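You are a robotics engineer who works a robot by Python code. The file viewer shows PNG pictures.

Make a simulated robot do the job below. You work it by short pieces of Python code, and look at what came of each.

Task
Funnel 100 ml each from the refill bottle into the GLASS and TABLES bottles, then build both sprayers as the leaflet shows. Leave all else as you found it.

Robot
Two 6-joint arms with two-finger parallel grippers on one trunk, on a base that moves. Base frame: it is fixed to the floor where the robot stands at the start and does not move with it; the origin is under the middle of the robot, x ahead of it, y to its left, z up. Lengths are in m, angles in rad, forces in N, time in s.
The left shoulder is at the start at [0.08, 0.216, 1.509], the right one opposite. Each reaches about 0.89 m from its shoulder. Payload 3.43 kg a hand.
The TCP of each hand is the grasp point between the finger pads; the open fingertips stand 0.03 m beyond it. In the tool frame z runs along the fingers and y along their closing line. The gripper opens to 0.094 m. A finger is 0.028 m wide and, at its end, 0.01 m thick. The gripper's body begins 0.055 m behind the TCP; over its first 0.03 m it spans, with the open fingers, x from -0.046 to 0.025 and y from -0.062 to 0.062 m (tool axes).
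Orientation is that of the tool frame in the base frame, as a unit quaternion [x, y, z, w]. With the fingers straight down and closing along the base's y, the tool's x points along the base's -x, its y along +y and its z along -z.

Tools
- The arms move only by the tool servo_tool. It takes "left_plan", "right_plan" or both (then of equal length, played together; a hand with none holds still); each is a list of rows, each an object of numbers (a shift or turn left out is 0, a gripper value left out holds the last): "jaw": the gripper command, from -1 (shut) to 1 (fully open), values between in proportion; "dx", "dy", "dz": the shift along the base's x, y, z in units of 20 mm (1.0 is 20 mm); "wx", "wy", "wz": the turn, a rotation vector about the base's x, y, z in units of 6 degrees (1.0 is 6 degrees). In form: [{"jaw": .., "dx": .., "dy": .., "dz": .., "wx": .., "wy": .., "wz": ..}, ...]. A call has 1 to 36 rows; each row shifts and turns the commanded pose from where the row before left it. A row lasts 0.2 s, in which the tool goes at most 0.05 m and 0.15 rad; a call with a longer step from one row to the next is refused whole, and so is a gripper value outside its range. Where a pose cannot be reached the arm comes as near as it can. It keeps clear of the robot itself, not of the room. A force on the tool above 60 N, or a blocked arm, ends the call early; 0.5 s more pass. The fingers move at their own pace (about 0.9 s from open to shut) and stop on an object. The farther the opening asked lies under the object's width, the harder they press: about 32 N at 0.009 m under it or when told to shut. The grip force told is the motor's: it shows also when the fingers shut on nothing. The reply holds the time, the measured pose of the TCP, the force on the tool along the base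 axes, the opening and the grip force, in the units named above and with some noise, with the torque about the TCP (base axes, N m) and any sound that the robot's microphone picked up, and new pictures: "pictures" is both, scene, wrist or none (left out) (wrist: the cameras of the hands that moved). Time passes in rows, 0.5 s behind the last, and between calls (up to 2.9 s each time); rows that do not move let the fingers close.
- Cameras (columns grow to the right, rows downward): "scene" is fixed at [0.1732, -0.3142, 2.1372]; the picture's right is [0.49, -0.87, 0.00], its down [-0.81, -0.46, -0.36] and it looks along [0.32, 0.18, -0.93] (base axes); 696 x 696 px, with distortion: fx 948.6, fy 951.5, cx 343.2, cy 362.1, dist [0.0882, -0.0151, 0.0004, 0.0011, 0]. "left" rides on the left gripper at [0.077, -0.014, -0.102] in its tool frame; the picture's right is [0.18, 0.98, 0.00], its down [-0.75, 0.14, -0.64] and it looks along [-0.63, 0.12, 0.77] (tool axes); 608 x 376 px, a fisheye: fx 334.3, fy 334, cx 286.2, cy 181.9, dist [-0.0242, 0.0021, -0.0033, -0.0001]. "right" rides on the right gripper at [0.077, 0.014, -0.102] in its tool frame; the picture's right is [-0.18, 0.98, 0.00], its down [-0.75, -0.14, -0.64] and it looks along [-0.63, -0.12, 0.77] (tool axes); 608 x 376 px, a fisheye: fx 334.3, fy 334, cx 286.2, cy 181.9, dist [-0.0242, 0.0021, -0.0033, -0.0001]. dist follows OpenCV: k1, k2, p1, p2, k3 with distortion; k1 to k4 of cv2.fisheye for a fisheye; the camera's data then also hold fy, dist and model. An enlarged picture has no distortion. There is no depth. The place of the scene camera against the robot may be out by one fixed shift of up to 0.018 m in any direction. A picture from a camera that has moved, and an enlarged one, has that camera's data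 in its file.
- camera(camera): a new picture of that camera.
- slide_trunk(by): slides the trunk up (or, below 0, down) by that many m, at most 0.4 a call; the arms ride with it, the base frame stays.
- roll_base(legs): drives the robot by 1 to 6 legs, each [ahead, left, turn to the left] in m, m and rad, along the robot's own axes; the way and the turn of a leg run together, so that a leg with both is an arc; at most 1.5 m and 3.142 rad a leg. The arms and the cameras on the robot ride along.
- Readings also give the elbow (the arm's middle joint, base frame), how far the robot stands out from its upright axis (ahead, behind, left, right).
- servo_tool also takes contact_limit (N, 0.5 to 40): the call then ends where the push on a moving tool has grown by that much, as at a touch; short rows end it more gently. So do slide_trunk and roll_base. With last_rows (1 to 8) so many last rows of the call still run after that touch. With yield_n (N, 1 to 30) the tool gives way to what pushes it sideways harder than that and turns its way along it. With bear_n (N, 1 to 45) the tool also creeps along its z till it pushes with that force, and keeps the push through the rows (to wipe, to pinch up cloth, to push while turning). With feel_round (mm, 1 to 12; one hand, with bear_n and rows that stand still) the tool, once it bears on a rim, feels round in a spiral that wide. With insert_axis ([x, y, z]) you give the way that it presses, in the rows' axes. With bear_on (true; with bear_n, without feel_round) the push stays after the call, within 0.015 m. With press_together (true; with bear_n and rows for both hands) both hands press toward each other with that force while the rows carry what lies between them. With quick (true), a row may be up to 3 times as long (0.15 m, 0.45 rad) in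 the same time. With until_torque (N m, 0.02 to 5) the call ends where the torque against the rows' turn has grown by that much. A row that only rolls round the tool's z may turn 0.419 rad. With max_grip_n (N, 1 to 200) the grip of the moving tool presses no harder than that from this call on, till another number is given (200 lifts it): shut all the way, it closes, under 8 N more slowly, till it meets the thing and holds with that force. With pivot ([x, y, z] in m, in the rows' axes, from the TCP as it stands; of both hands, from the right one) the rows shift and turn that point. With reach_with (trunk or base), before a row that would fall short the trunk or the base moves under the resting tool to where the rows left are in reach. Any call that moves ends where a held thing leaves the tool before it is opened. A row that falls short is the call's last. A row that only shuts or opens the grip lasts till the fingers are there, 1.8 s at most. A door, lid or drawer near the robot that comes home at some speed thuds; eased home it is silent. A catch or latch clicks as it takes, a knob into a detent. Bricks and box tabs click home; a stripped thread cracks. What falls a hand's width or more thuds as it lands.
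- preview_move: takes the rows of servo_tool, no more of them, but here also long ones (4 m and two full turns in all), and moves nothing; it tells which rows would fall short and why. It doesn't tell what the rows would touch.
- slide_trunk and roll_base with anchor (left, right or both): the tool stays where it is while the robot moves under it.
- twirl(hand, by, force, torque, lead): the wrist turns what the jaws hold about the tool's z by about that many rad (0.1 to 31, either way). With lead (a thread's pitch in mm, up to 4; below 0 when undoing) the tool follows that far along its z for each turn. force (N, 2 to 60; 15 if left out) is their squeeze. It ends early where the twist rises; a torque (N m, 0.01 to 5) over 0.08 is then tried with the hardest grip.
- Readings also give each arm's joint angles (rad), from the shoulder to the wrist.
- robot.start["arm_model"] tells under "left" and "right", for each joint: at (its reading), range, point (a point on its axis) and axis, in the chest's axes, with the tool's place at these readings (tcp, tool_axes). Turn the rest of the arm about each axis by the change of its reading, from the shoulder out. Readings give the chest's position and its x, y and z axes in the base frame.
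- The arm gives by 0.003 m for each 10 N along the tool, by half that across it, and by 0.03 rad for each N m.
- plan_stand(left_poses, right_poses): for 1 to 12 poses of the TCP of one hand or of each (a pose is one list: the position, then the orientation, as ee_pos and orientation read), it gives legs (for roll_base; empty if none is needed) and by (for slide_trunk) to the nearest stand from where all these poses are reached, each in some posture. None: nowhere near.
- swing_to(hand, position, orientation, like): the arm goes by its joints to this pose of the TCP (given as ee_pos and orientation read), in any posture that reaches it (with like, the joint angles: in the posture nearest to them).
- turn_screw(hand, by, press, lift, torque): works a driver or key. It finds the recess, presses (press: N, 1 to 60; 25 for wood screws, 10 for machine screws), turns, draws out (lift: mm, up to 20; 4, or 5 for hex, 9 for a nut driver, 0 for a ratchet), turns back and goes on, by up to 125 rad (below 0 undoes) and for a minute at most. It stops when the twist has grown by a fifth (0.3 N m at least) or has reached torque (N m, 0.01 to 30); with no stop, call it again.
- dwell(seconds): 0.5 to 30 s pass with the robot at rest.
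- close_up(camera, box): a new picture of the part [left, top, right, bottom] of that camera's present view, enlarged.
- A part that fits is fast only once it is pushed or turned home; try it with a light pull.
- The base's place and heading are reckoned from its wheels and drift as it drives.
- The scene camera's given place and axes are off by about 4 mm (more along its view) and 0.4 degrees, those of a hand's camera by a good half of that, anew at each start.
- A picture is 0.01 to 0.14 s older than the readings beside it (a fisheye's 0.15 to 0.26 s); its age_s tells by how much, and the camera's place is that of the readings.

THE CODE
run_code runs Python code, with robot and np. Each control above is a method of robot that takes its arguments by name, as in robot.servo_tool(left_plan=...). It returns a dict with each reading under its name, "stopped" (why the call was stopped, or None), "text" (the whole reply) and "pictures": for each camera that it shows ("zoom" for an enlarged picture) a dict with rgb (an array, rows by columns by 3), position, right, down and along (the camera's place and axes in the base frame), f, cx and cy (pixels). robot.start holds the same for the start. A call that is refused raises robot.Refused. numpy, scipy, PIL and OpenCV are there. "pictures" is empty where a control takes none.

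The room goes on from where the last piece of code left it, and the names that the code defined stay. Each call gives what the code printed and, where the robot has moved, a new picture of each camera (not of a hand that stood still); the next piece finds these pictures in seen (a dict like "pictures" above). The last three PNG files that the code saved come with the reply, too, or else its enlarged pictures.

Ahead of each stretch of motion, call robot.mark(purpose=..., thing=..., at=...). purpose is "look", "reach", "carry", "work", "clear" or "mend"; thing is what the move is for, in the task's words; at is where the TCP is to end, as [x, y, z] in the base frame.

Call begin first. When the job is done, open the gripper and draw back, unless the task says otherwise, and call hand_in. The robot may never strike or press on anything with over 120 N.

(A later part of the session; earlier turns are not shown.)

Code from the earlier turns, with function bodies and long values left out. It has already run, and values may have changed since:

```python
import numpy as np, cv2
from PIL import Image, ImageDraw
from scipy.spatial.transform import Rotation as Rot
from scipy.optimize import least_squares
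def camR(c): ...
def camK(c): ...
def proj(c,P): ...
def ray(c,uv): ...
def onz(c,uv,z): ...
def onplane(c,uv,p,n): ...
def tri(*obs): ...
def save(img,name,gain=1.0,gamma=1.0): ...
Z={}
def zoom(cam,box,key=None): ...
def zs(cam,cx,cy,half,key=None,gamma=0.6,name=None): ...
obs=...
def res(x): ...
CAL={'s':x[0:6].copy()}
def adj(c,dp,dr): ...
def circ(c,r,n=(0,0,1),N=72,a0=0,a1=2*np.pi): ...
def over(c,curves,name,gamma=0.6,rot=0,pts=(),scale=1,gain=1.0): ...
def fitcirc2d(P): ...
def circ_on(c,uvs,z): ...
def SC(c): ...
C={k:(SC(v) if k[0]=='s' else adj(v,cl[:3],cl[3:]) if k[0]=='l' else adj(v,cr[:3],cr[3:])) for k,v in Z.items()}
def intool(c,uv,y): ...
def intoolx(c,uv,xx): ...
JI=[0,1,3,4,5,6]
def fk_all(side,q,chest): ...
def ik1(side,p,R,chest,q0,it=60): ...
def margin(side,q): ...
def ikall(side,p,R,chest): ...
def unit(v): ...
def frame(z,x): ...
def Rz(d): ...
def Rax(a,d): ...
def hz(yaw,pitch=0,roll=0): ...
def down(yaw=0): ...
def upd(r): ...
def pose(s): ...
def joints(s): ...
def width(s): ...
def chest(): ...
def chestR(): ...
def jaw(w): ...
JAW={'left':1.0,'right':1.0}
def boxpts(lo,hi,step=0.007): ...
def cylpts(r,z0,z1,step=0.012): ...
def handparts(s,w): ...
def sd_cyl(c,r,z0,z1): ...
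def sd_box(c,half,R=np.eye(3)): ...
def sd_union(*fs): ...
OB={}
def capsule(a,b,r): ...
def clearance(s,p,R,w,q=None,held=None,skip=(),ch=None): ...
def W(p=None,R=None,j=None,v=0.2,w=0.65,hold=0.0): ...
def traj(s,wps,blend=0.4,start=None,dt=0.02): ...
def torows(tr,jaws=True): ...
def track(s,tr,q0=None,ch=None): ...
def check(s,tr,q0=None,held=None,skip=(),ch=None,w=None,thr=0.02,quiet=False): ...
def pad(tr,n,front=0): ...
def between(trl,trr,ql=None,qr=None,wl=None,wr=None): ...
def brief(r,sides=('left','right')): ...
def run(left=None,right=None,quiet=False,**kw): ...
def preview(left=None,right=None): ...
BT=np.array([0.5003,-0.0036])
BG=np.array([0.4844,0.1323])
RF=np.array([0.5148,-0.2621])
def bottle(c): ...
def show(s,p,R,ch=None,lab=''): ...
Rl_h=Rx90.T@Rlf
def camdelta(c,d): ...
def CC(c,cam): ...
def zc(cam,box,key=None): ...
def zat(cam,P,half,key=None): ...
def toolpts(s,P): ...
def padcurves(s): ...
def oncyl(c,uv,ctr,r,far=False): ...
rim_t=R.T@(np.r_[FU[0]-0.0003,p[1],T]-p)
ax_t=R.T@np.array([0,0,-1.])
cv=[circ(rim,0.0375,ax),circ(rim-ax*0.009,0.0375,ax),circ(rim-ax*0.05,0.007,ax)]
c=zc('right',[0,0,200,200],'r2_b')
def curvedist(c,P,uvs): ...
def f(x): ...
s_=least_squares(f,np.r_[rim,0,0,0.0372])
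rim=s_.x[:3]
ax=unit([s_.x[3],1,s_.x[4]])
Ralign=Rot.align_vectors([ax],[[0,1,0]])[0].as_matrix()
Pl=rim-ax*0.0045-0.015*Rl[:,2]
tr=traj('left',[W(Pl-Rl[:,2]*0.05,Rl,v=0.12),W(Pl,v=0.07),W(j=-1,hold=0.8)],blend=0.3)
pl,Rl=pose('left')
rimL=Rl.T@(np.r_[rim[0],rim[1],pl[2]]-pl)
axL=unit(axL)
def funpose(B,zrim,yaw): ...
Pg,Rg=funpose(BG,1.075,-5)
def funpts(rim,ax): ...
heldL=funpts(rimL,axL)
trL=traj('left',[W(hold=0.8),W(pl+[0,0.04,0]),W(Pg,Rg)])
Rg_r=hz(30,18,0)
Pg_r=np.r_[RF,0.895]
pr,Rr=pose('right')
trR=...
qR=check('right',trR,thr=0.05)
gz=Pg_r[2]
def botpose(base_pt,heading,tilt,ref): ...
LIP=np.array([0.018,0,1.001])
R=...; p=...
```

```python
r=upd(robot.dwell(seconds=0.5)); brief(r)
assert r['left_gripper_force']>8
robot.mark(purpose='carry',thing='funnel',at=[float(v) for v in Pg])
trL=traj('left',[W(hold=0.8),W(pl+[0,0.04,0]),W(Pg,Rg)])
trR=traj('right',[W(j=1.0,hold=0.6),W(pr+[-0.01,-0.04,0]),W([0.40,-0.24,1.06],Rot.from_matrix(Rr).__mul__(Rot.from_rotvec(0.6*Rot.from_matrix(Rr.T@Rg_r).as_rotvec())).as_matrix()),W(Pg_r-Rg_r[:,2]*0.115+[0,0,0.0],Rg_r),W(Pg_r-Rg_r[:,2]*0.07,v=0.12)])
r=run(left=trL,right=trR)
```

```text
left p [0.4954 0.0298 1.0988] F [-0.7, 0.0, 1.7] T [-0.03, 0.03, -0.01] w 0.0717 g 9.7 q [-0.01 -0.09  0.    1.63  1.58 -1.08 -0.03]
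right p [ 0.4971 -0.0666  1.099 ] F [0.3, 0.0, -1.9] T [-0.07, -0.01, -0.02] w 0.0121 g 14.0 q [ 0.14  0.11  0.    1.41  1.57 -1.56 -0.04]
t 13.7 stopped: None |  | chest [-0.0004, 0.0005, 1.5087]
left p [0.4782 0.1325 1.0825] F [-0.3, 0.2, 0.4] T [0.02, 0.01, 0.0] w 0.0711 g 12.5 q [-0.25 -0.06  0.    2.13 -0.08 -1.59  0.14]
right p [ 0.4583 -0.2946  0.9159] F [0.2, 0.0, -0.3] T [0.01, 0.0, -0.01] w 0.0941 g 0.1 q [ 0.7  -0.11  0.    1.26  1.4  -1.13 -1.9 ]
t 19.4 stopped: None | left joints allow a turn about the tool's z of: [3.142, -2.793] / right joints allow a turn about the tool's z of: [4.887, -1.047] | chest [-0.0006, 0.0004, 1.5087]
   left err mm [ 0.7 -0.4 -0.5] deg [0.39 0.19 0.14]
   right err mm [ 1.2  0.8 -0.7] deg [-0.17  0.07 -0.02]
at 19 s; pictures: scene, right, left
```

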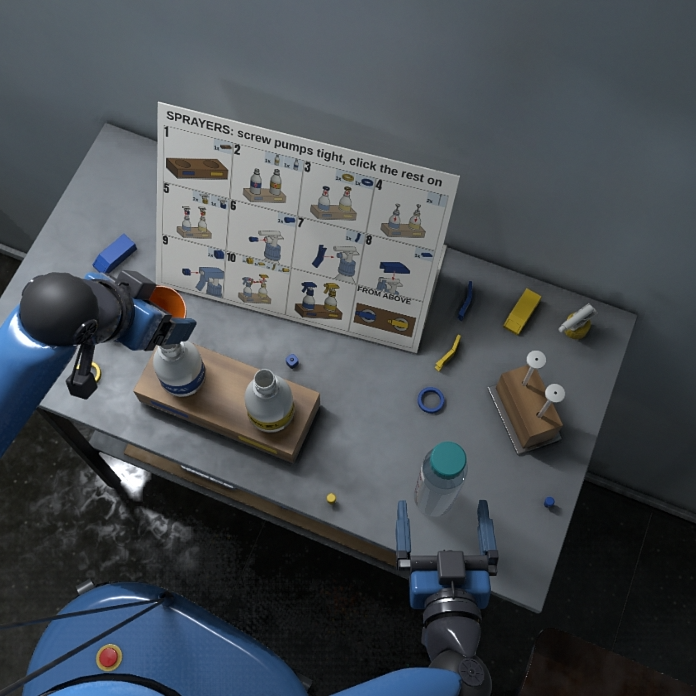

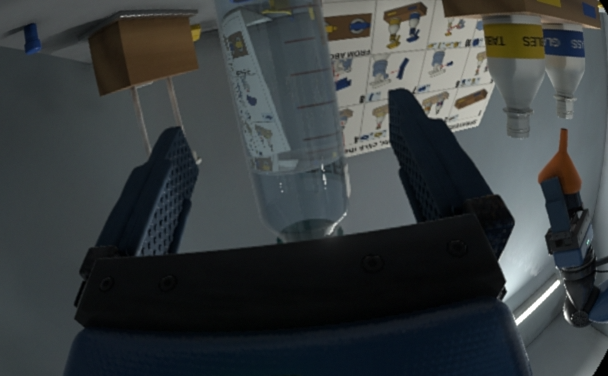

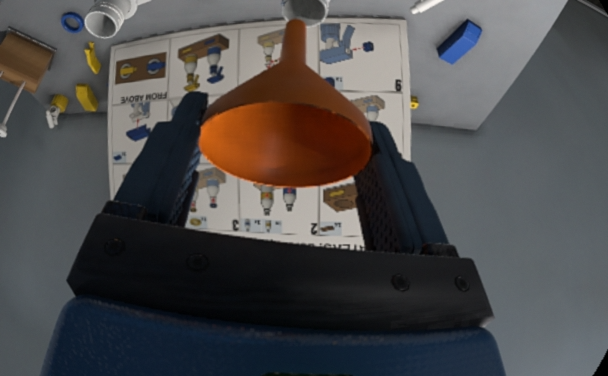

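```python
L3=CC(seen['left'],'left'); R3=CC(seen['right'],'right'); S3=SC(seen['scene'])
c=zc('left',[370,60,470,160],'l3_yn'); save(np.rot90(c['rgb'],2),'o3.png',gamma=0.6); print(onz(L3,(414,103),0.812))
p,R=pose('left'); rim=p+R@rimL; ax=R@axL; print(rim,ax,rim-0.0815*ax)
c=zc('left',[220,0,370,150],'l3_f'); over(c,[circ(rim,0.037,ax),circ(rim-ax*0.0815,0.0058,ax),circ([*BG,0.98],0.0135)],'o1.png')
c=zc('right',[490,80,608,200],'r3_f'); over(c,[circ(rim,0.037,ax),circ(rim-ax*0.0815,0.0058,ax),circ([*BG,0.98],0.0135),circ([*BT,0.98],0.0135)],'o2.png',rot=2)
```

```text
[0.7547 0.3411 0.812 ]
[0.4851 0.132  1.0745] [ 0.0033 -0.0069  1.    ] [0.4848 0.1325 0.993 ]
at 19 s; pictures: o3.png, o1.png, o2.png
```

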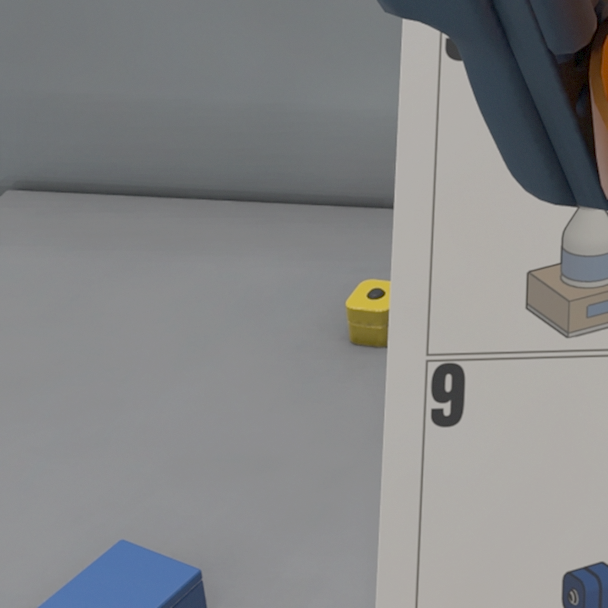

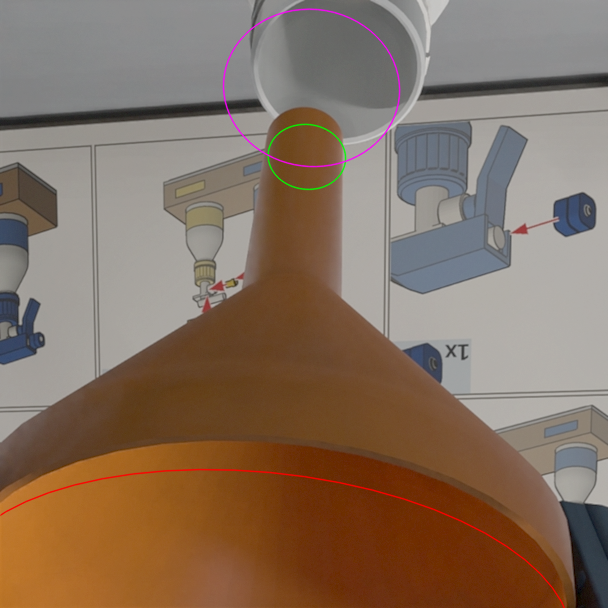

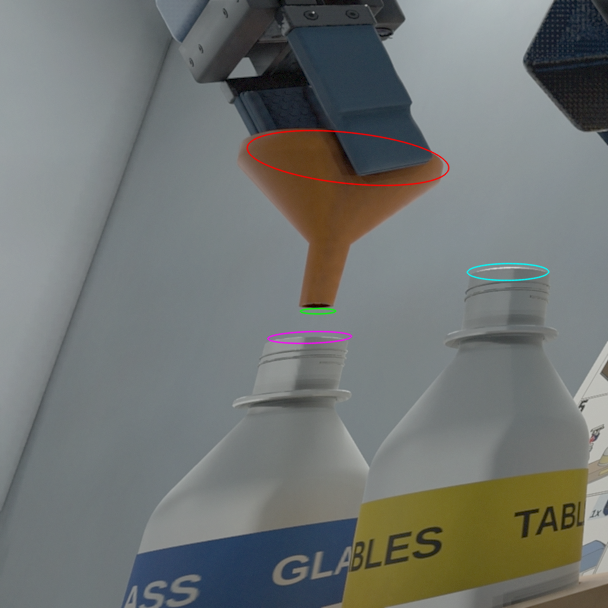

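```python
c=zat('right',[0.492,0.06,0.97],30,'r3_m'); save(np.rot90(c['rgb'],2),'a.png',gamma=0.6)
save(C['r2_b']['rgb'][180:520,300:560].repeat(2,0).repeat(2,1),'b.png',gamma=0.6)
c=zc('left',[60,0,160,60],'l3_t'); save(c['rgb'],'c.png',gamma=0.7)
```

```text
at 19 s; pictures: a.png, b.png, c.png
```

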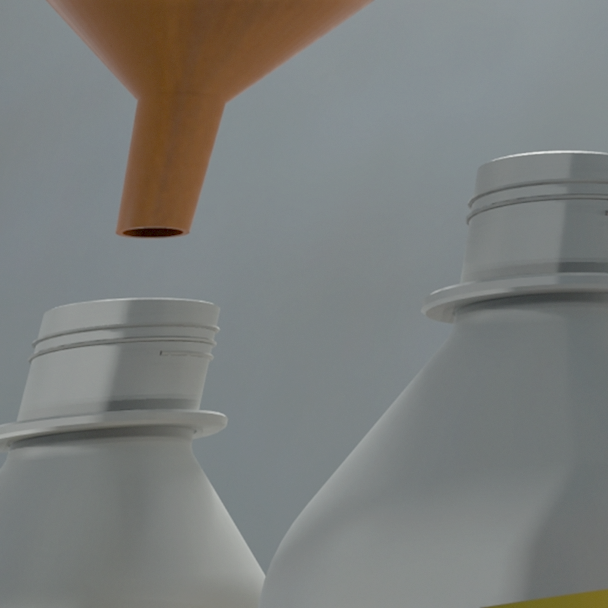

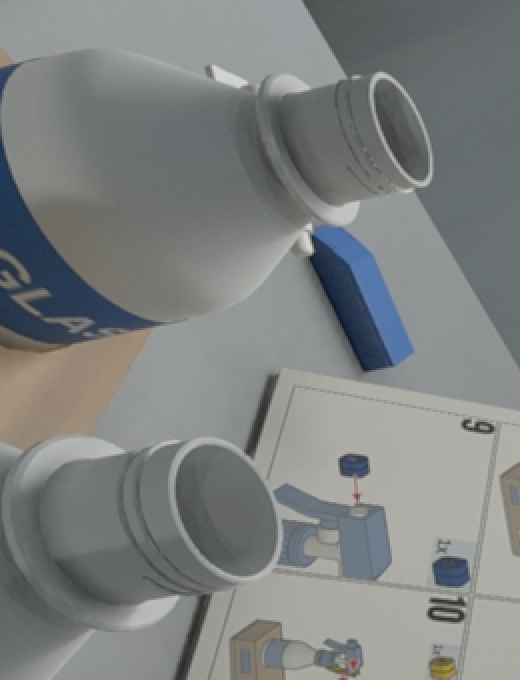

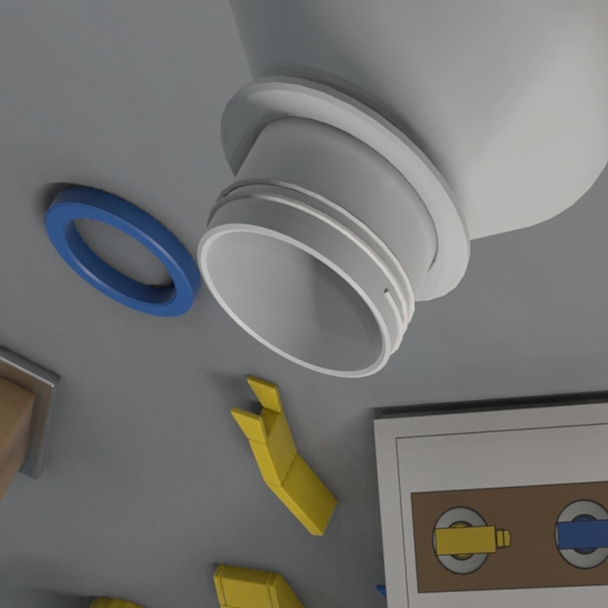

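```python
PT={k:list(v) for k,v in obs.items() if k!='tmouth'}
PT['leaf_br']+=[('l3_t',(374,420)),('l1_a',(303,476))]
PT['leaf_bl']+=[('r2_b',(440.3,364.3))]
PT['holder_d']=[('l3_t',(59,377)),('sB',(238.5,116))]
PT['stand_fl']=[('r2_b',(259,153)),('lF',(306,76)),('s1_a',(255,419))]
PT['bnoz']+=[('r2_b',(283,584))]
def b2(uv): return (300+(uv[0]-0.5)/2,180+(uv[1]-0.5)/2)
def r180(uvs): return [(607-u,607-v) for u,v in uvs]
CI={'T':[('lD',[(273,370),(437,325),(335,427),(375,264),(310,287),(405,398)]),
         ('sD',[(267,243),(372,243),(319,194),(320,292)]),
         ('r2_b',[b2(u) for u in[(168,490),(205,438),(262,478),(282,540),(243,583),(190,552)]]),
         ('l1_a',[(293,385),(313,418),(345,400),(369,345),(355,310),(322,325)]),
         ('l3_t',[(198,260),(230,225),(300,243),(375,310),(390,350),(355,377),(280,355),(220,303)]),
         ('r3_m',r180([(479,166),(520,154),(580,151)]))],
    'G':[('lF',[(272,405),(300,421),(360,397),(406,338),(385,310),(320,330),(284,370)]),
         ('l3_f',[(252,55),(262,103),(350,143),(400,121),(427,62),(408,5)]),
         ('r2_b',[b2(u) for u in[(369,92),(381,72),(413,102),(434,165),(421,188),(386,153)]]),
         ('r3_m',r180([(45,312),(80,302),(140,298),(200,301),(218,307)]))]}
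CI0={'T':[*BT,0.98,0.0135],'G':[*BG,0.98,0.0135]}
EXTRA=[]
def solveBA(verbose=True):
    names=list(PT); cn=list(CI)
    P0=np.array([tri(*[(CC(Z[k],k),uv) for k,uv in PT[n]])[0] for n in names])
    x0=np.r_[CAL['s'],CAL['l'],CAL['r'],P0.ravel(),np.concatenate([CI0[n] for n in cn])]
    keys={k for n in names for k,_ in PT[n]}|{k for n in cn for k,_ in CI[n]}|{e[0] for e in EXTRA}
    def res(x,lab=None):
        cs={k:(adj(Z[k],x[0:3],x[3:6]) if k[0]=='s' else camdelta(Z[k],x[6:12] if k[0]=='l' else x[12:18])) for k in keys}
        P=x[18:18+3*len(names)].reshape(-1,3); Q=x[18+3*len(names):].reshape(-1,4); out=[]
        def sig(k,X): return np.hypot(1.2,0.00025*cs[k]['f']/((X-cs[k]['position'])@cs[k]['along']))
        for i,n in enumerate(names):
            for k,uv in PT[n]:
                e=proj(cs[k],P[i])[0]-uv; out+=list(e/sig(k,P[i]))
                if lab is not None: lab.append((n,k,np.round(e,1)))
        for i,n in enumerate(cn):
            cc=circ(Q[i,:3],Q[i,3],N=120)
            for k,uvs in CI[n]:
                e=curvedist(cs[k],cc,uvs); out+=list(e/sig(k,Q[i,:3])/np.sqrt(max(1,len(uvs)/3)))
                if lab is not None: lab.append((n,k,np.round(e,1)))
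        for k,X,uv in EXTRA:
            e=proj(cs[k],X)[0]-uv; out+=list(e/sig(k,X))
            if lab is not None: lab.append(('known',k,np.round(e,1)))
        out+=list(x[0:3]/0.01)+list(x[3:6]/0.005)+list(x[6:9]/0.002)+list(x[9:12]/0.003)+list(x[12:15]/0.002)+list(x[15:18]/0.003)
        return np.array(out)
    s=least_squares(res,x0,loss='soft_l1',x_scale=0.001); x=s.x
    CAL['s'],CAL['l'],CAL['r']=x[0:6].copy(),x[6:12].copy(),x[12:18].copy()
    sd=np.sqrt(np.diag(np.linalg.inv(s.jac.T@s.jac)))
    lab=[]; res(x,lab); out={n:x[18+3*i:21+3*i] for i,n in enumerate(names)}
    for i,n in enumerate(cn): out[n]=x[18+3*len(names):].reshape(-1,4)[i]; CI0[n]=list(out[n])
    print('cal mm/mrad\n',np.round(x[:18].reshape(3,6)*1000,2),'\nsd\n',np.round(sd[:18].reshape(3,6)*1000,2),'cost',s.cost)
    if verbose:
        for n in out: print(n,out[n],[(k,e.tolist()) for m,k,e in lab if m==n])
        print([(k,e.tolist()) for m,k,e in lab if m=='known'])
    for k in Z: C[k]=CC(Z[k],k)
    return out
G=solveBA()
```

```text
cal mm/mrad
 [[ 0.64 14.14  3.54 -2.5  -0.06  2.87]
 [-0.16 -2.29 -2.    0.26  6.62 -6.28]
 [-1.34 -0.74 -2.19  3.36 -1.21 -0.57]] 
sd
 [[3.58 4.91 3.26 3.47 2.72 1.99]
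 [0.8  0.56 0.72 2.12 1.79 1.79]
 [0.97 0.81 0.87 2.69 2.15 1.58]] cost 43.94718386327214
funnel_tip [ 0.5265 -0.1434  0.8818] [('lA', [-0.3, -0.9]), ('rA', [-0.9, 0.5]), ('sA', [-0.8, -1.4])]
stand_br_top [ 0.5533 -0.0502  0.8525] [('lA', [0.4, -0.5]), ('rA', [-0.6, 1.6]), ('sA', [-0.3, -0.0])]
stand_fr_top [ 0.4547 -0.0627  0.8525] [('rA', [-0.4, 2.8]), ('sA', [-0.5, 0.8]), ('lC', [1.2, -0.1])]
stand_fr_bot [ 0.4561 -0.0613  0.8037] [('rA', [-0.4, 1.6]), ('sA', [-0.9, 0.5])]
leaf_br [ 0.6956 -0.1379  0.8033] [('lA', [-0.0, -0.4]), ('sA', [-0.1, 0.1]), ('l3_t', [-1.1, 1.3]), ('l1_a', [1.4, 3.6])]
leaf_bl [0.596  0.2676 0.8078] [('lC', [0.4, 0.4]), ('sC', [0.6, -0.4]), ('r2_b', [-0.8, -1.6])]
ypiston [ 0.4346 -0.1366  0.8218] [('rA', [-0.4, 1.4]), ('sA', [-0.9, 0.5])]
bpiston [ 0.5825 -0.4067  0.8217] [('rB', [1.2, -0.2]), ('sB', [1.8, 0.5])]
tube1 [ 0.7036 -0.2993  0.9638] [('lB', [-0.2, -0.5]), ('sB', [-0.1, -0.6])]
tube2 [ 0.6729 -0.3407  0.9636] [('lB', [-0.2, -0.6]), ('sB', [0.0, -0.7])]
holder_c [ 0.629  -0.3388  0.8024] [('lB', [-0.7, -0.0]), ('sB', [-0.3, -1.3]), ('rB', [-0.1, -0.6])]
bnoz [0.5907 0.0198 0.8135] [('lD', [0.4, -0.6]), ('sA', [0.5, -0.8]), ('rA', [0.2, 0.4]), ('r2_b', [-0.4, 0.2])]
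bring [ 0.6405 -0.1908  0.8018] [('lA', [0.1, 0.3]), ('sA', [-0.0, 0.3])]
holder_d [ 0.7    -0.2564  0.7972] [('l3_t', [0.1, 0.2]), ('sB', [-0.0, 0.5])]
stand_fl [0.4257 0.1836 0.8509] [('r2_b', [-1.0, 1.0]), ('lF', [1.6, 0.8]), ('s1_a', [0.5, 0.6])]
T [ 0.4986 -0.0019  0.9746  0.0135] [('lD', [1.1, -2.2, 1.4, -4.8, -0.8, 0.8]), ('sD', [1.7, 0.2, 1.0, 0.3]), ('r2_b', [1.5, 0.2, -1.7, -0.7, -0.2, 1.7]), ('l1_a', [-1.2, 1.6, 3.4, 0.7, 0.2, -0.4]), ('l3_t', [-1.3, -0.1, -0.1, -2.5, -2.1, -3.0, -1.9, -2.8]), ('r3_m', [-0.4, -5.2, -7.3])]
G [0.4815 0.1363 0.975  0.0135] [('lF', [0.7, -0.2, -2.2, 0.8, -0.6, -2.1, -4.6]), ('l3_f', [1.1, -0.5, -4.0, -3.9, -0.7, 8.5]), ('r2_b', [-1.2, 1.7, 2.6, 2.6, 0.1, -0.9]), ('r3_m', [4.8, 0.8, -0.2, -1.2, -7.3])]
[]
at 19 s; pictures: none, as the robot has not moved
```

```python
r=upd(robot.dwell(seconds=0.6)); brief(r)
for k,cam,box in [('l3_f','left',[220,0,370,150]),('l3_t','left',[60,0,160,60])]:
    old=Z[k]; new=zoom(cam,box,k+'b')
    a=cv2.cvtColor(old['rgb'],cv2.COLOR_RGB2GRAY).astype(np.float32); b=cv2.cvtColor(new['rgb'],cv2.COLOR_RGB2GRAY).astype(np.float32)
    sl=(slice(0,150),slice(200,450)) if k=='l3_f' else (slice(60,400),slice(180,480))
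    print(k,cv2.phaseCorrelate(a[sl],b[sl]),new['position']-old['position'],new['along']-old['along'],new['f'],new['cx'],new['cy'])
cv=[circ(G['T'][:3],0.0135),circ(G['G'][:3],0.0135)]
over(C['r3_m'],cv,'o1.png',rot=2); over(CC(Z['l3_fb'],'l'),cv,'o2.png'); over(C['lD'],cv,'o3.png')
```

```text
left p [0.4785 0.1326 1.0823] F [0.4, -1.2, 0.2] T [0.02, 0.0, 0.0] w 0.0711 g 12.6 q [-0.25 -0.06  0.    2.13 -0.08 -1.59  0.14]
right p [ 0.4582 -0.2946  0.9159] F [-1.0, -1.5, -0.4] T [0.0, -0.01, -0.02] w 0.0941 g 0.0 q [ 0.7  -0.11  0.    1.26  1.4  -1.13 -1.9 ]
t 20.0 stopped: None |  | chest [-0.0005, 0.0005, 1.5087]
l3_f ((-0.4855675750895898, -0.135619953352915), 1.0190936763509115) [ 0.0003  0.0002 -0.0001] [ 0.     -0.0004 -0.0001] 1143.6 267.8 717.6
l3_t ((-1.9507480823690173, 0.6143782974117755), 0.975916034274631) [ 0.0003  0.0002 -0.0001] [ 0.     -0.0004 -0.0001] 1139.7 1086.5 972.4
at 20 s; pictures: scene, o1.png, o2.png, o3.png
```

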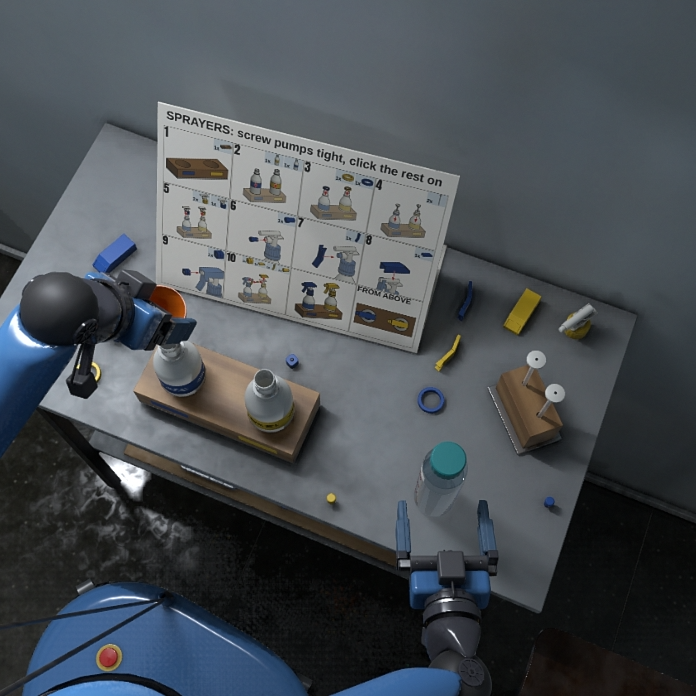

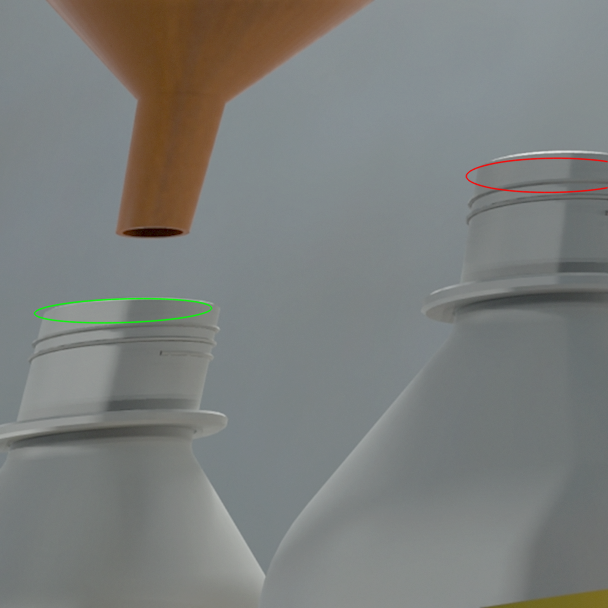

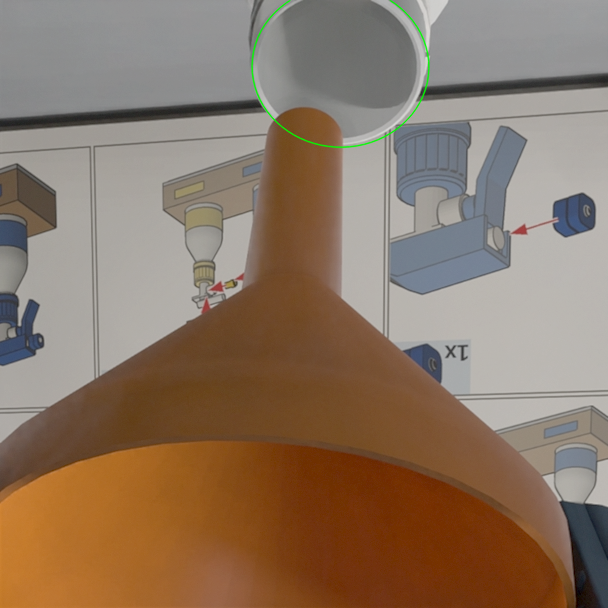

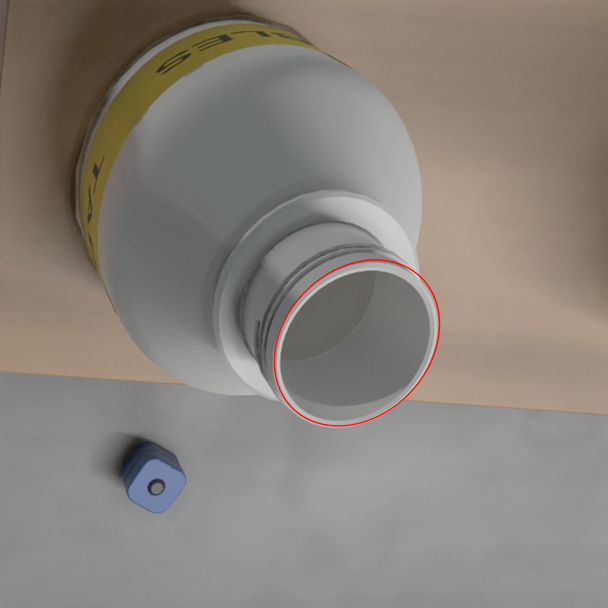

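```python
C['l3_fb']=CC(Z['l3_fb'],'l')
tip,e=tri((C['l3_fb'],(304,139)),(C['r3_m'],r180([(153,232)])[0])); jun,e2=tri((C['l3_fb'],(294,305)),(C['r3_m'],r180([(181,100)])[0]))
mg,e3=tri((C['l3_fb'],(340,66)),(C['r3_m'],r180([(131,311)])[0]))
print(tip,e,jun,e2,mg,e3)
c=zat('scene',[0.48,0.135,1.03],45,'s3_f'); p,R=pose('left'); rim=p+R@rimL
over(c,[circ(rim,0.037),circ(G['G'][:3],0.0135),circ(tip+[0,0,0.0815],0.037)],'o1.png')
c=zat('right',np.r_[RF,0.9],130,'r3_ref'); over(c,[circ([*RF,0.933],0.0285),circ([*RF,0.965],0.029),circ([*RF,0.8465],0.029),circ([*RF,0.8867],0.029),circ([*RF,0.9268],0.029)],'o2.png',rot=2)
```

```text
[0.481  0.1315 0.9916] [0.8, 0.8] [0.4804 0.1321 1.0236] [1.1, 1.1] [0.4818 0.136  0.9744] [0.7, 0.7]
at 20 s; pictures: o1.png, o2.png
```

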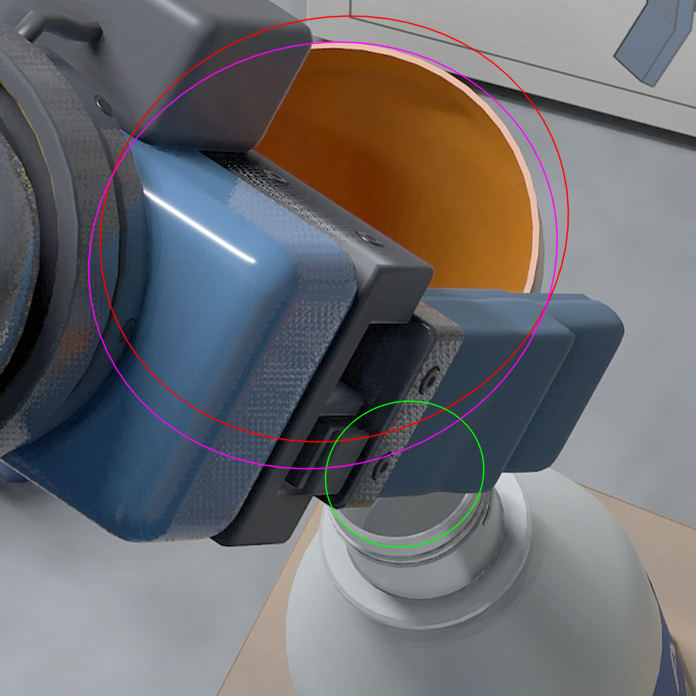

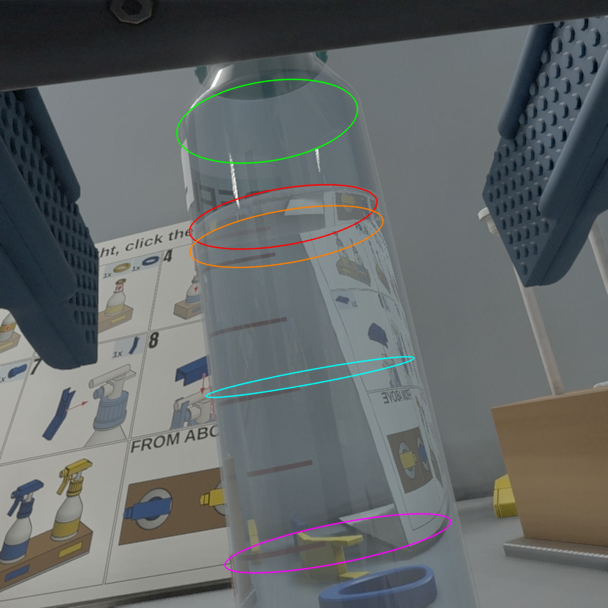

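```python
BG=G['G'][:2].copy(); BT=G['T'][:2].copy(); OB.update(glass=bottle(BG),tables=bottle(BT))
p,R=pose('left'); d=np.array([0.0012,0.0042,0])
RF=np.array([0.5138,-0.2622]); Pg_r=np.r_[RF,0.895]
trL=traj('left',[W(p+d+[0,0,-0.008],v=0.06),W(p+d+[0,0,-0.047],v=0.08)],blend=0.3)
trR=traj('right',[W(Pg_r,Rg_r,v=0.09)],blend=0.3); check('right',trR)
robot.mark(purpose='carry',thing='funnel',at=[float(v) for v in p+d+[0,0,-0.056]])
r=run(left=trL,right=trR)
p,R=pose('left')
r=run(left=traj('left',[W(p+[0,0,-0.014],v=0.012)],blend=0),contact_limit=2.5)
```

```text
right rows 6 ikerr 0.0000@0 margin 0.87 max dq 0.05 q_end [ 0.5   0.02  0.    1.03  1.54 -0.95 -1.99]
   near: [('body', 'refill', np.float64(9.8), 6), ('fing', 'refill', np.float64(17.1), 6)]
left p [0.4787 0.1369 1.0355] F [0.1, -0.9, -0.5] T [-0.02, -0.01, 0.03] w 0.0711 g 12.1 q [-0.23 -0.1   0.    2.02 -0.07 -1.44  0.14]
right p [ 0.5135 -0.2627  0.8938] F [-0.3, -1.1, 0.1] T [-0.01, 0.01, 0.0] w 0.0941 g 0.1 q [ 0.5   0.02  0.    1.04  1.53 -0.94 -1.98]
t 21.7 stopped: None | left joints allow a turn about the tool's z of: [3.142, -2.793] / right joints allow a turn about the tool's z of: [4.887, -0.873] | chest [-0.0004, 0.0004, 1.5087]
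   left err mm [-1.   0.1  0.2] deg [-0.  0.  0.]
   right err mm [-0.3 -0.5 -1.2] deg [-0.17  0.07 -0.02]
left p [0.4791 0.1371 1.0295] F [0.5, 0.3, 1.1] T [0.0, 0.0, -0.01] w 0.0711 g 12.1 q [-0.23 -0.1   0.    2.   -0.08 -1.42  0.14]
t 23.2 stopped: stopped in row 5 (left hand): the force on the tool changed by as much as was asked; the commanded pose now lies on the row's line, as far along as the tool got | left joints allow a turn about the tool's z of: [3.142, -2.793] / stopped in row 5 (left hand): the force on the tool changed by as much as was asked; the commanded pose now lies on the row's line, as far along as the tool got | chest [-0.0004, 0.0004, 1.5087]
   left err mm [0.4 0.2 8. ] deg [-0. -0. -0.]
at 23 s; pictures: scene, right, left
```

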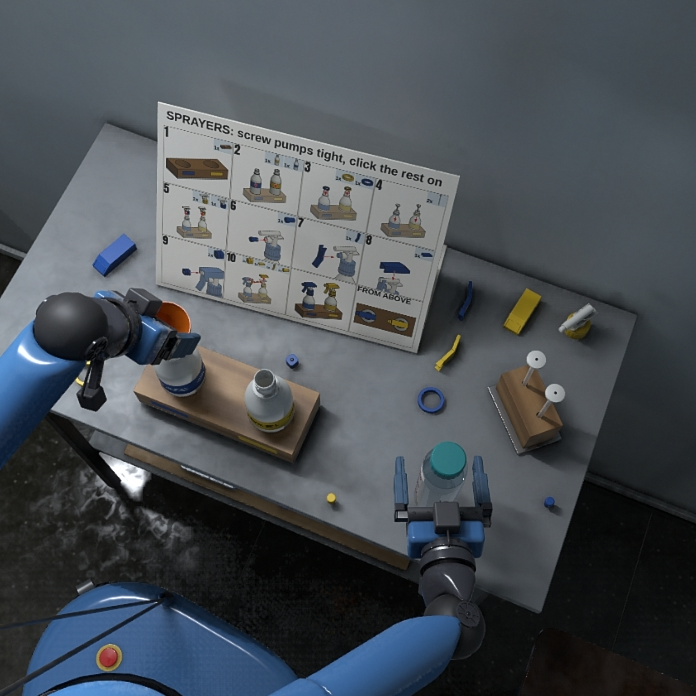

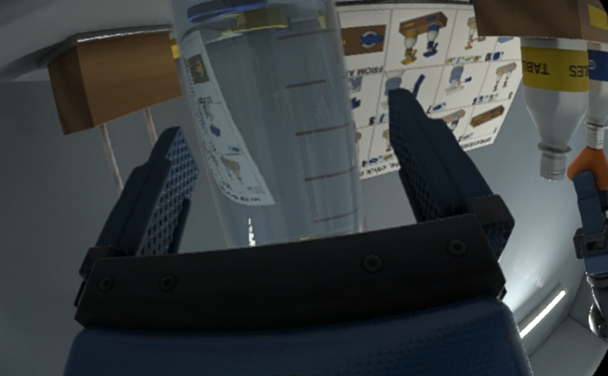

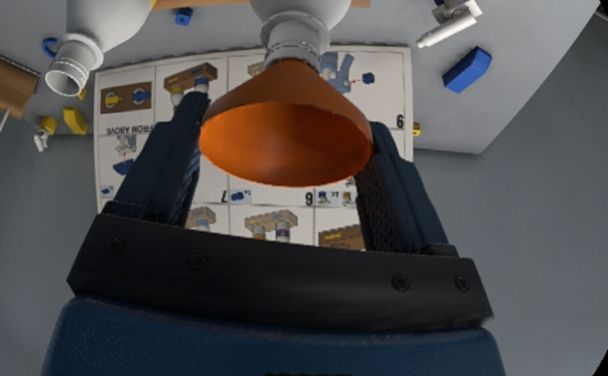

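```python
def grip(n=200,**j):
    r=upd(robot.servo_tool(**{s+'_plan':[{'jaw':float(v)}] for s,v in j.items()},max_grip_n=n))
    JAW.update(j); brief(r,tuple(j)); return r
FUN_G=pose('left')
robot.mark(purpose='reach',thing='refill bottle',at=[float(v) for v in Pg_r])
r=grip(left=1.0,right=-1.0)
OB['funnel']=sd_union(sd_cyl(BG,0.038,1.005,1.021),sd_cyl(BG,0.026,0.99,1.02))
pr,Rr=pose('right'); REF_pick=(pr.copy(),Rr.copy())
U=np.array([0.49,-0.145]); lift=0.025
pl,Rl=pose('left')
trR=traj('right',[W(pr+[0,0,lift+0.005],v=0.08),W(np.r_[U,pr[2]+lift],Rz(15)@Rr,v=0.12)])
capz=1.003+lift
trL=traj('left',[W(pl-Rl[:,2]*0.05+[0,0,0.01],v=0.15),W([0.47,-0.02,1.105],hz(-25,75)),W(np.r_[U,capz+0.06],down(-40),jaw(0.075))])
ref=np.vstack([cylpts(0.0295,0.8,0.965),cylpts(0.022,0.98,1.003)])+np.r_[RF,0]; heldR=(ref-pr)@Rr
check('right',trR,held=heldR,skip=('refill',),w=0.058); check('left',trL,skip=('refill',)); between(trL,trR,wr=0.058)
c=zat('right',np.r_[RF,0.88],120,'r4_ref'); over(c,[circ([*RF,z],0.029) for z in(0.8455,0.8855,0.9255)],'o2.png',rot=2)
```

```text
left p [0.4791 0.1371 1.0293] F [0.1, 0.1, -0.1] T [-0.01, 0.01, -0.02] w 0.094 g 0.1 q [-0.23 -0.1   0.    2.   -0.08 -1.42  0.14]
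right p [ 0.5132 -0.2622  0.8947] F [0.2, -0.3, 0.4] T [0.04, 0.02, -0.02] w 0.0613 g 31.8 q [ 0.5   0.02  0.    1.05  1.53 -0.94 -1.98]
t 24.7 stopped: None | left joints allow a turn about the tool's z of: [3.142, -2.793] / right joints allow a turn about the tool's z of: [4.887, -1.047] | chest [-0.0007, 0.0005, 1.5087]
right rows 9 ikerr 0.0000@0 margin 1.00 max dq 0.07 q_end [ 0.24 -0.09  0.    1.25  1.46 -0.96 -1.86]
   near: [('held', 'table', np.float64(-0.0), 0), ('held', 'ypiston', np.float64(19.7), 9)]
left rows 12 ikerr 0.0000@9 margin 0.10 max dq 0.18 q_end [-0.72  0.6   0.    1.29  0.   -1.89  0.02]
   near: [('fing', 'funnel', np.float64(8.2), 1)]
   between arms (np.float64(0.0703), 12, 'fing', 'body')
at 25 s; pictures: scene, right, left, o2.png
```

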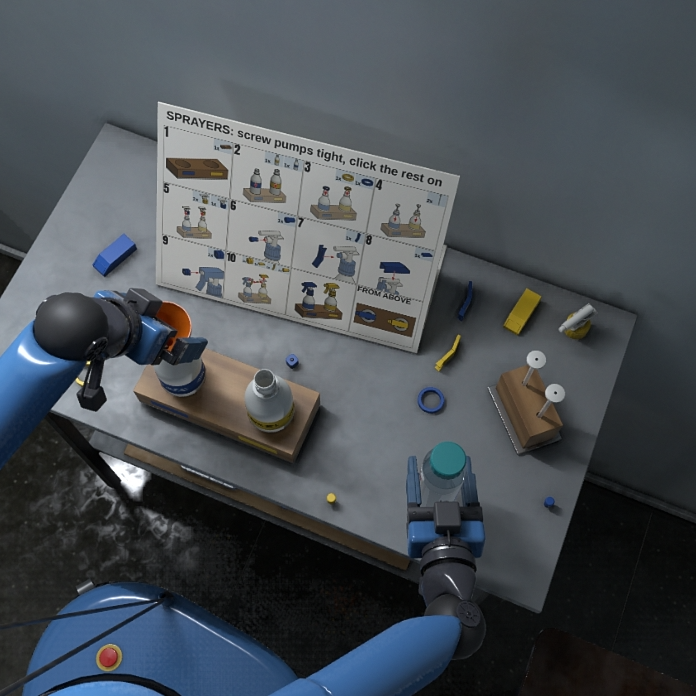

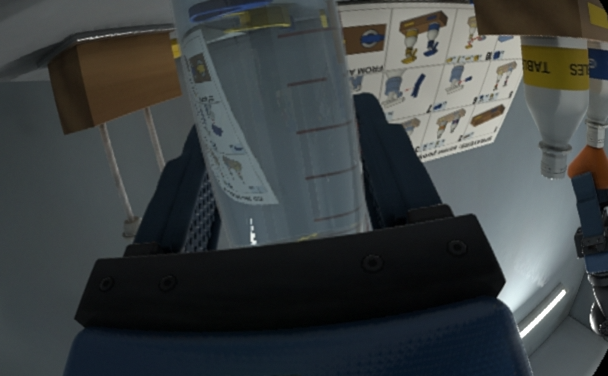

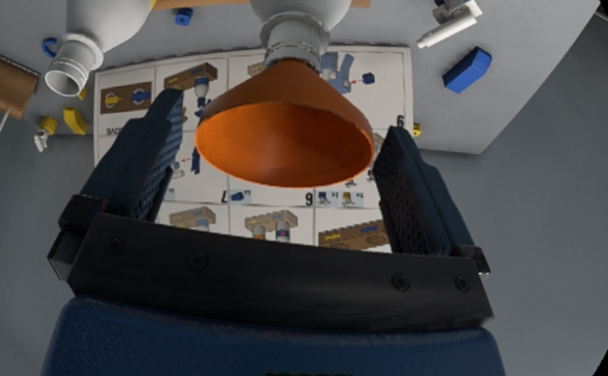

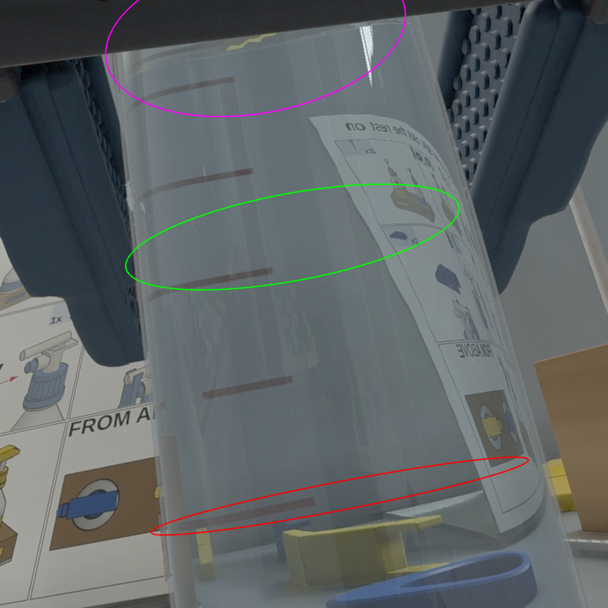

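```python
robot.mark(purpose='reach',thing='cap of the refill bottle',at=[float(v) for v in trL[-1][0]])
r=run(left=trL,right=trR); del OB['refill']
r=upd(robot.dwell(seconds=0.5)); brief(r)
pr,Rr=pose('right')
c=zat('left',np.r_[U,capz],110,'l5_cap'); over(c,[circ([*pr[:2],capz],0.0218),circ([*pr[:2],capz-0.019],0.0218)]+padcurves('left'),'o1.png')
```

```text
left p [ 0.4896 -0.145   1.0852] F [-0.3, -0.1, 0.7] T [-0.02, 0.0, 0.0] w 0.0749 g 0.1 q [-0.72  0.59  0.    1.3   0.   -1.89  0.03]
right p [ 0.4914 -0.1451  0.9192] F [-1.1, -0.3, -3.1] T [-0.02, 0.04, 0.02] w 0.0613 g 32.0 q [ 0.24 -0.09  0.    1.25  1.47 -0.96 -1.86]
t 27.6 stopped: None | left joints allow a turn about the tool's z of: [2.967, -2.967] / right joints allow a turn about the tool's z of: [4.887, -1.047] | chest [-0.0001, 0.0005, 1.5087]
   left err mm [-0.4 -0.  -2.8] deg [0.   0.   0.23]
   right err mm [ 1.4 -0.1 -0.5] deg [ 0.   -0.24  0.01]
left p [ 0.4899 -0.145   1.0851] F [-0.9, -0.3, -1.1] T [0.0, 0.0, 0.0] w 0.0749 g 0.0 q [-0.72  0.58  0.    1.31  0.   -1.89  0.03]
right p [ 0.4916 -0.1454  0.9191] F [-0.3, -0.6, -3.5] T [-0.03, -0.03, 0.01] w 0.0613 g 31.9 q [ 0.24 -0.09  0.    1.25  1.47 -0.96 -1.86]
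t 28.1 stopped: None |  | chest [-0.0001, -0.0013, 1.5079]
at 28 s; pictures: scene, right, left, o1.png
```

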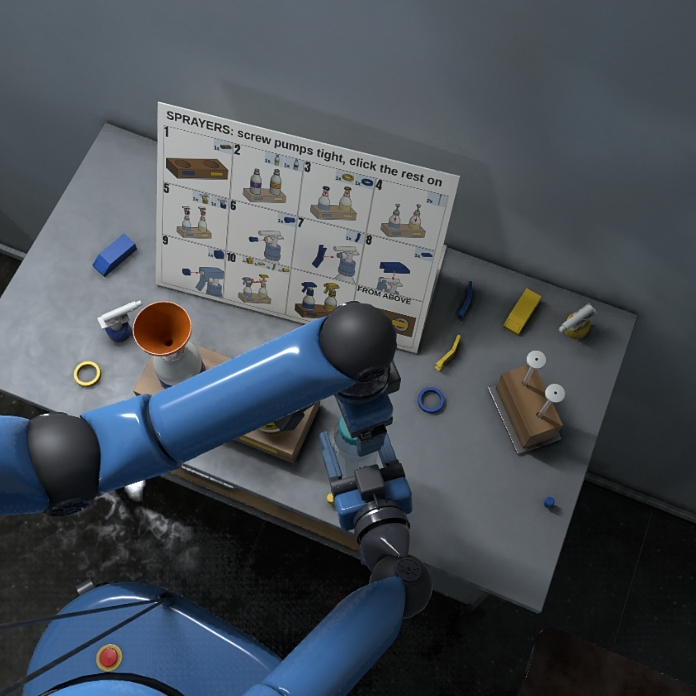

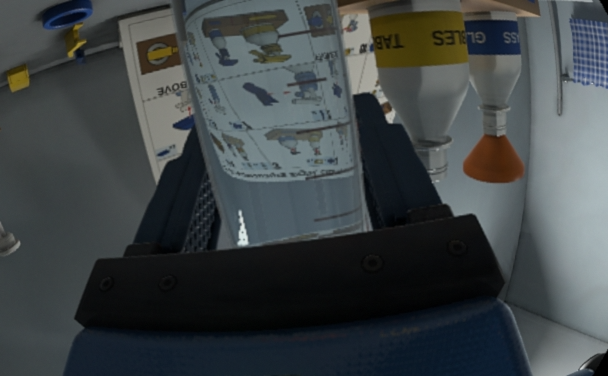

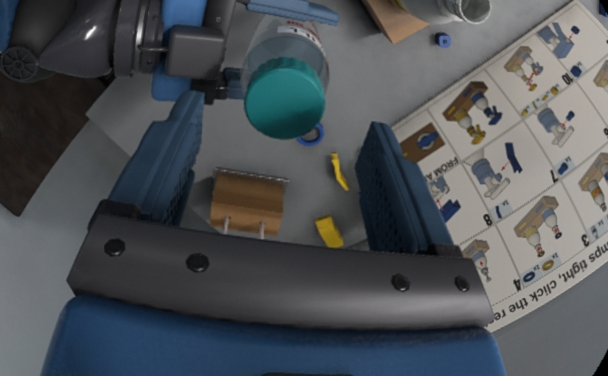

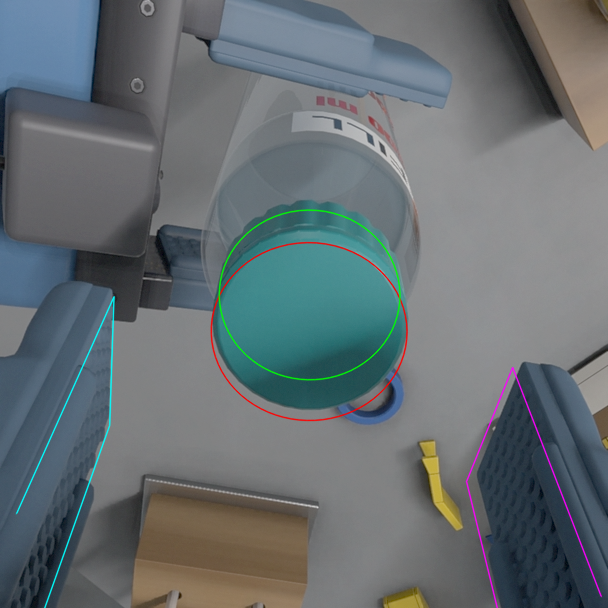

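```python
def mosaic(cam,pts,half,pref,gamma=0.5):
    ims=[]
    for i,(u,v) in enumerate(pts):
        z=zoom(cam,[u-half,v-half,u+half,v+half],f'{pref}{i}'); ims.append(z['rgb'])
    return ims
def blob(c,P0,rad):
    return None
zl=zoom('left',[90,215,230,290],'l5_s1'); zl2=zoom('left',[370,250,490,310],'l5_s2')
zr=zoom('right',[85,250,195,310],'r5_s1'); zr2=zoom('right',[345,220,485,290],'r5_s2')
g=lambda z:(np.clip(z['rgb']/255,0,1)**0.45*255).astype(np.uint8)
Image.fromarray(np.hstack([g(zl),g(zl2)])).save('a.png'); Image.fromarray(np.hstack([g(zr),g(zr2)])).save('b.png')
zl3=zoom('left',[140,80,230,200],'l5_p1'); zl4=zoom('left',[330,110,430,230],'l5_p2')
Image.fromarray(np.hstack([g(zl3),g(zl4)])).save('c.png')
```

```text
at 28 s; pictures: a.png, b.png, c.png
```

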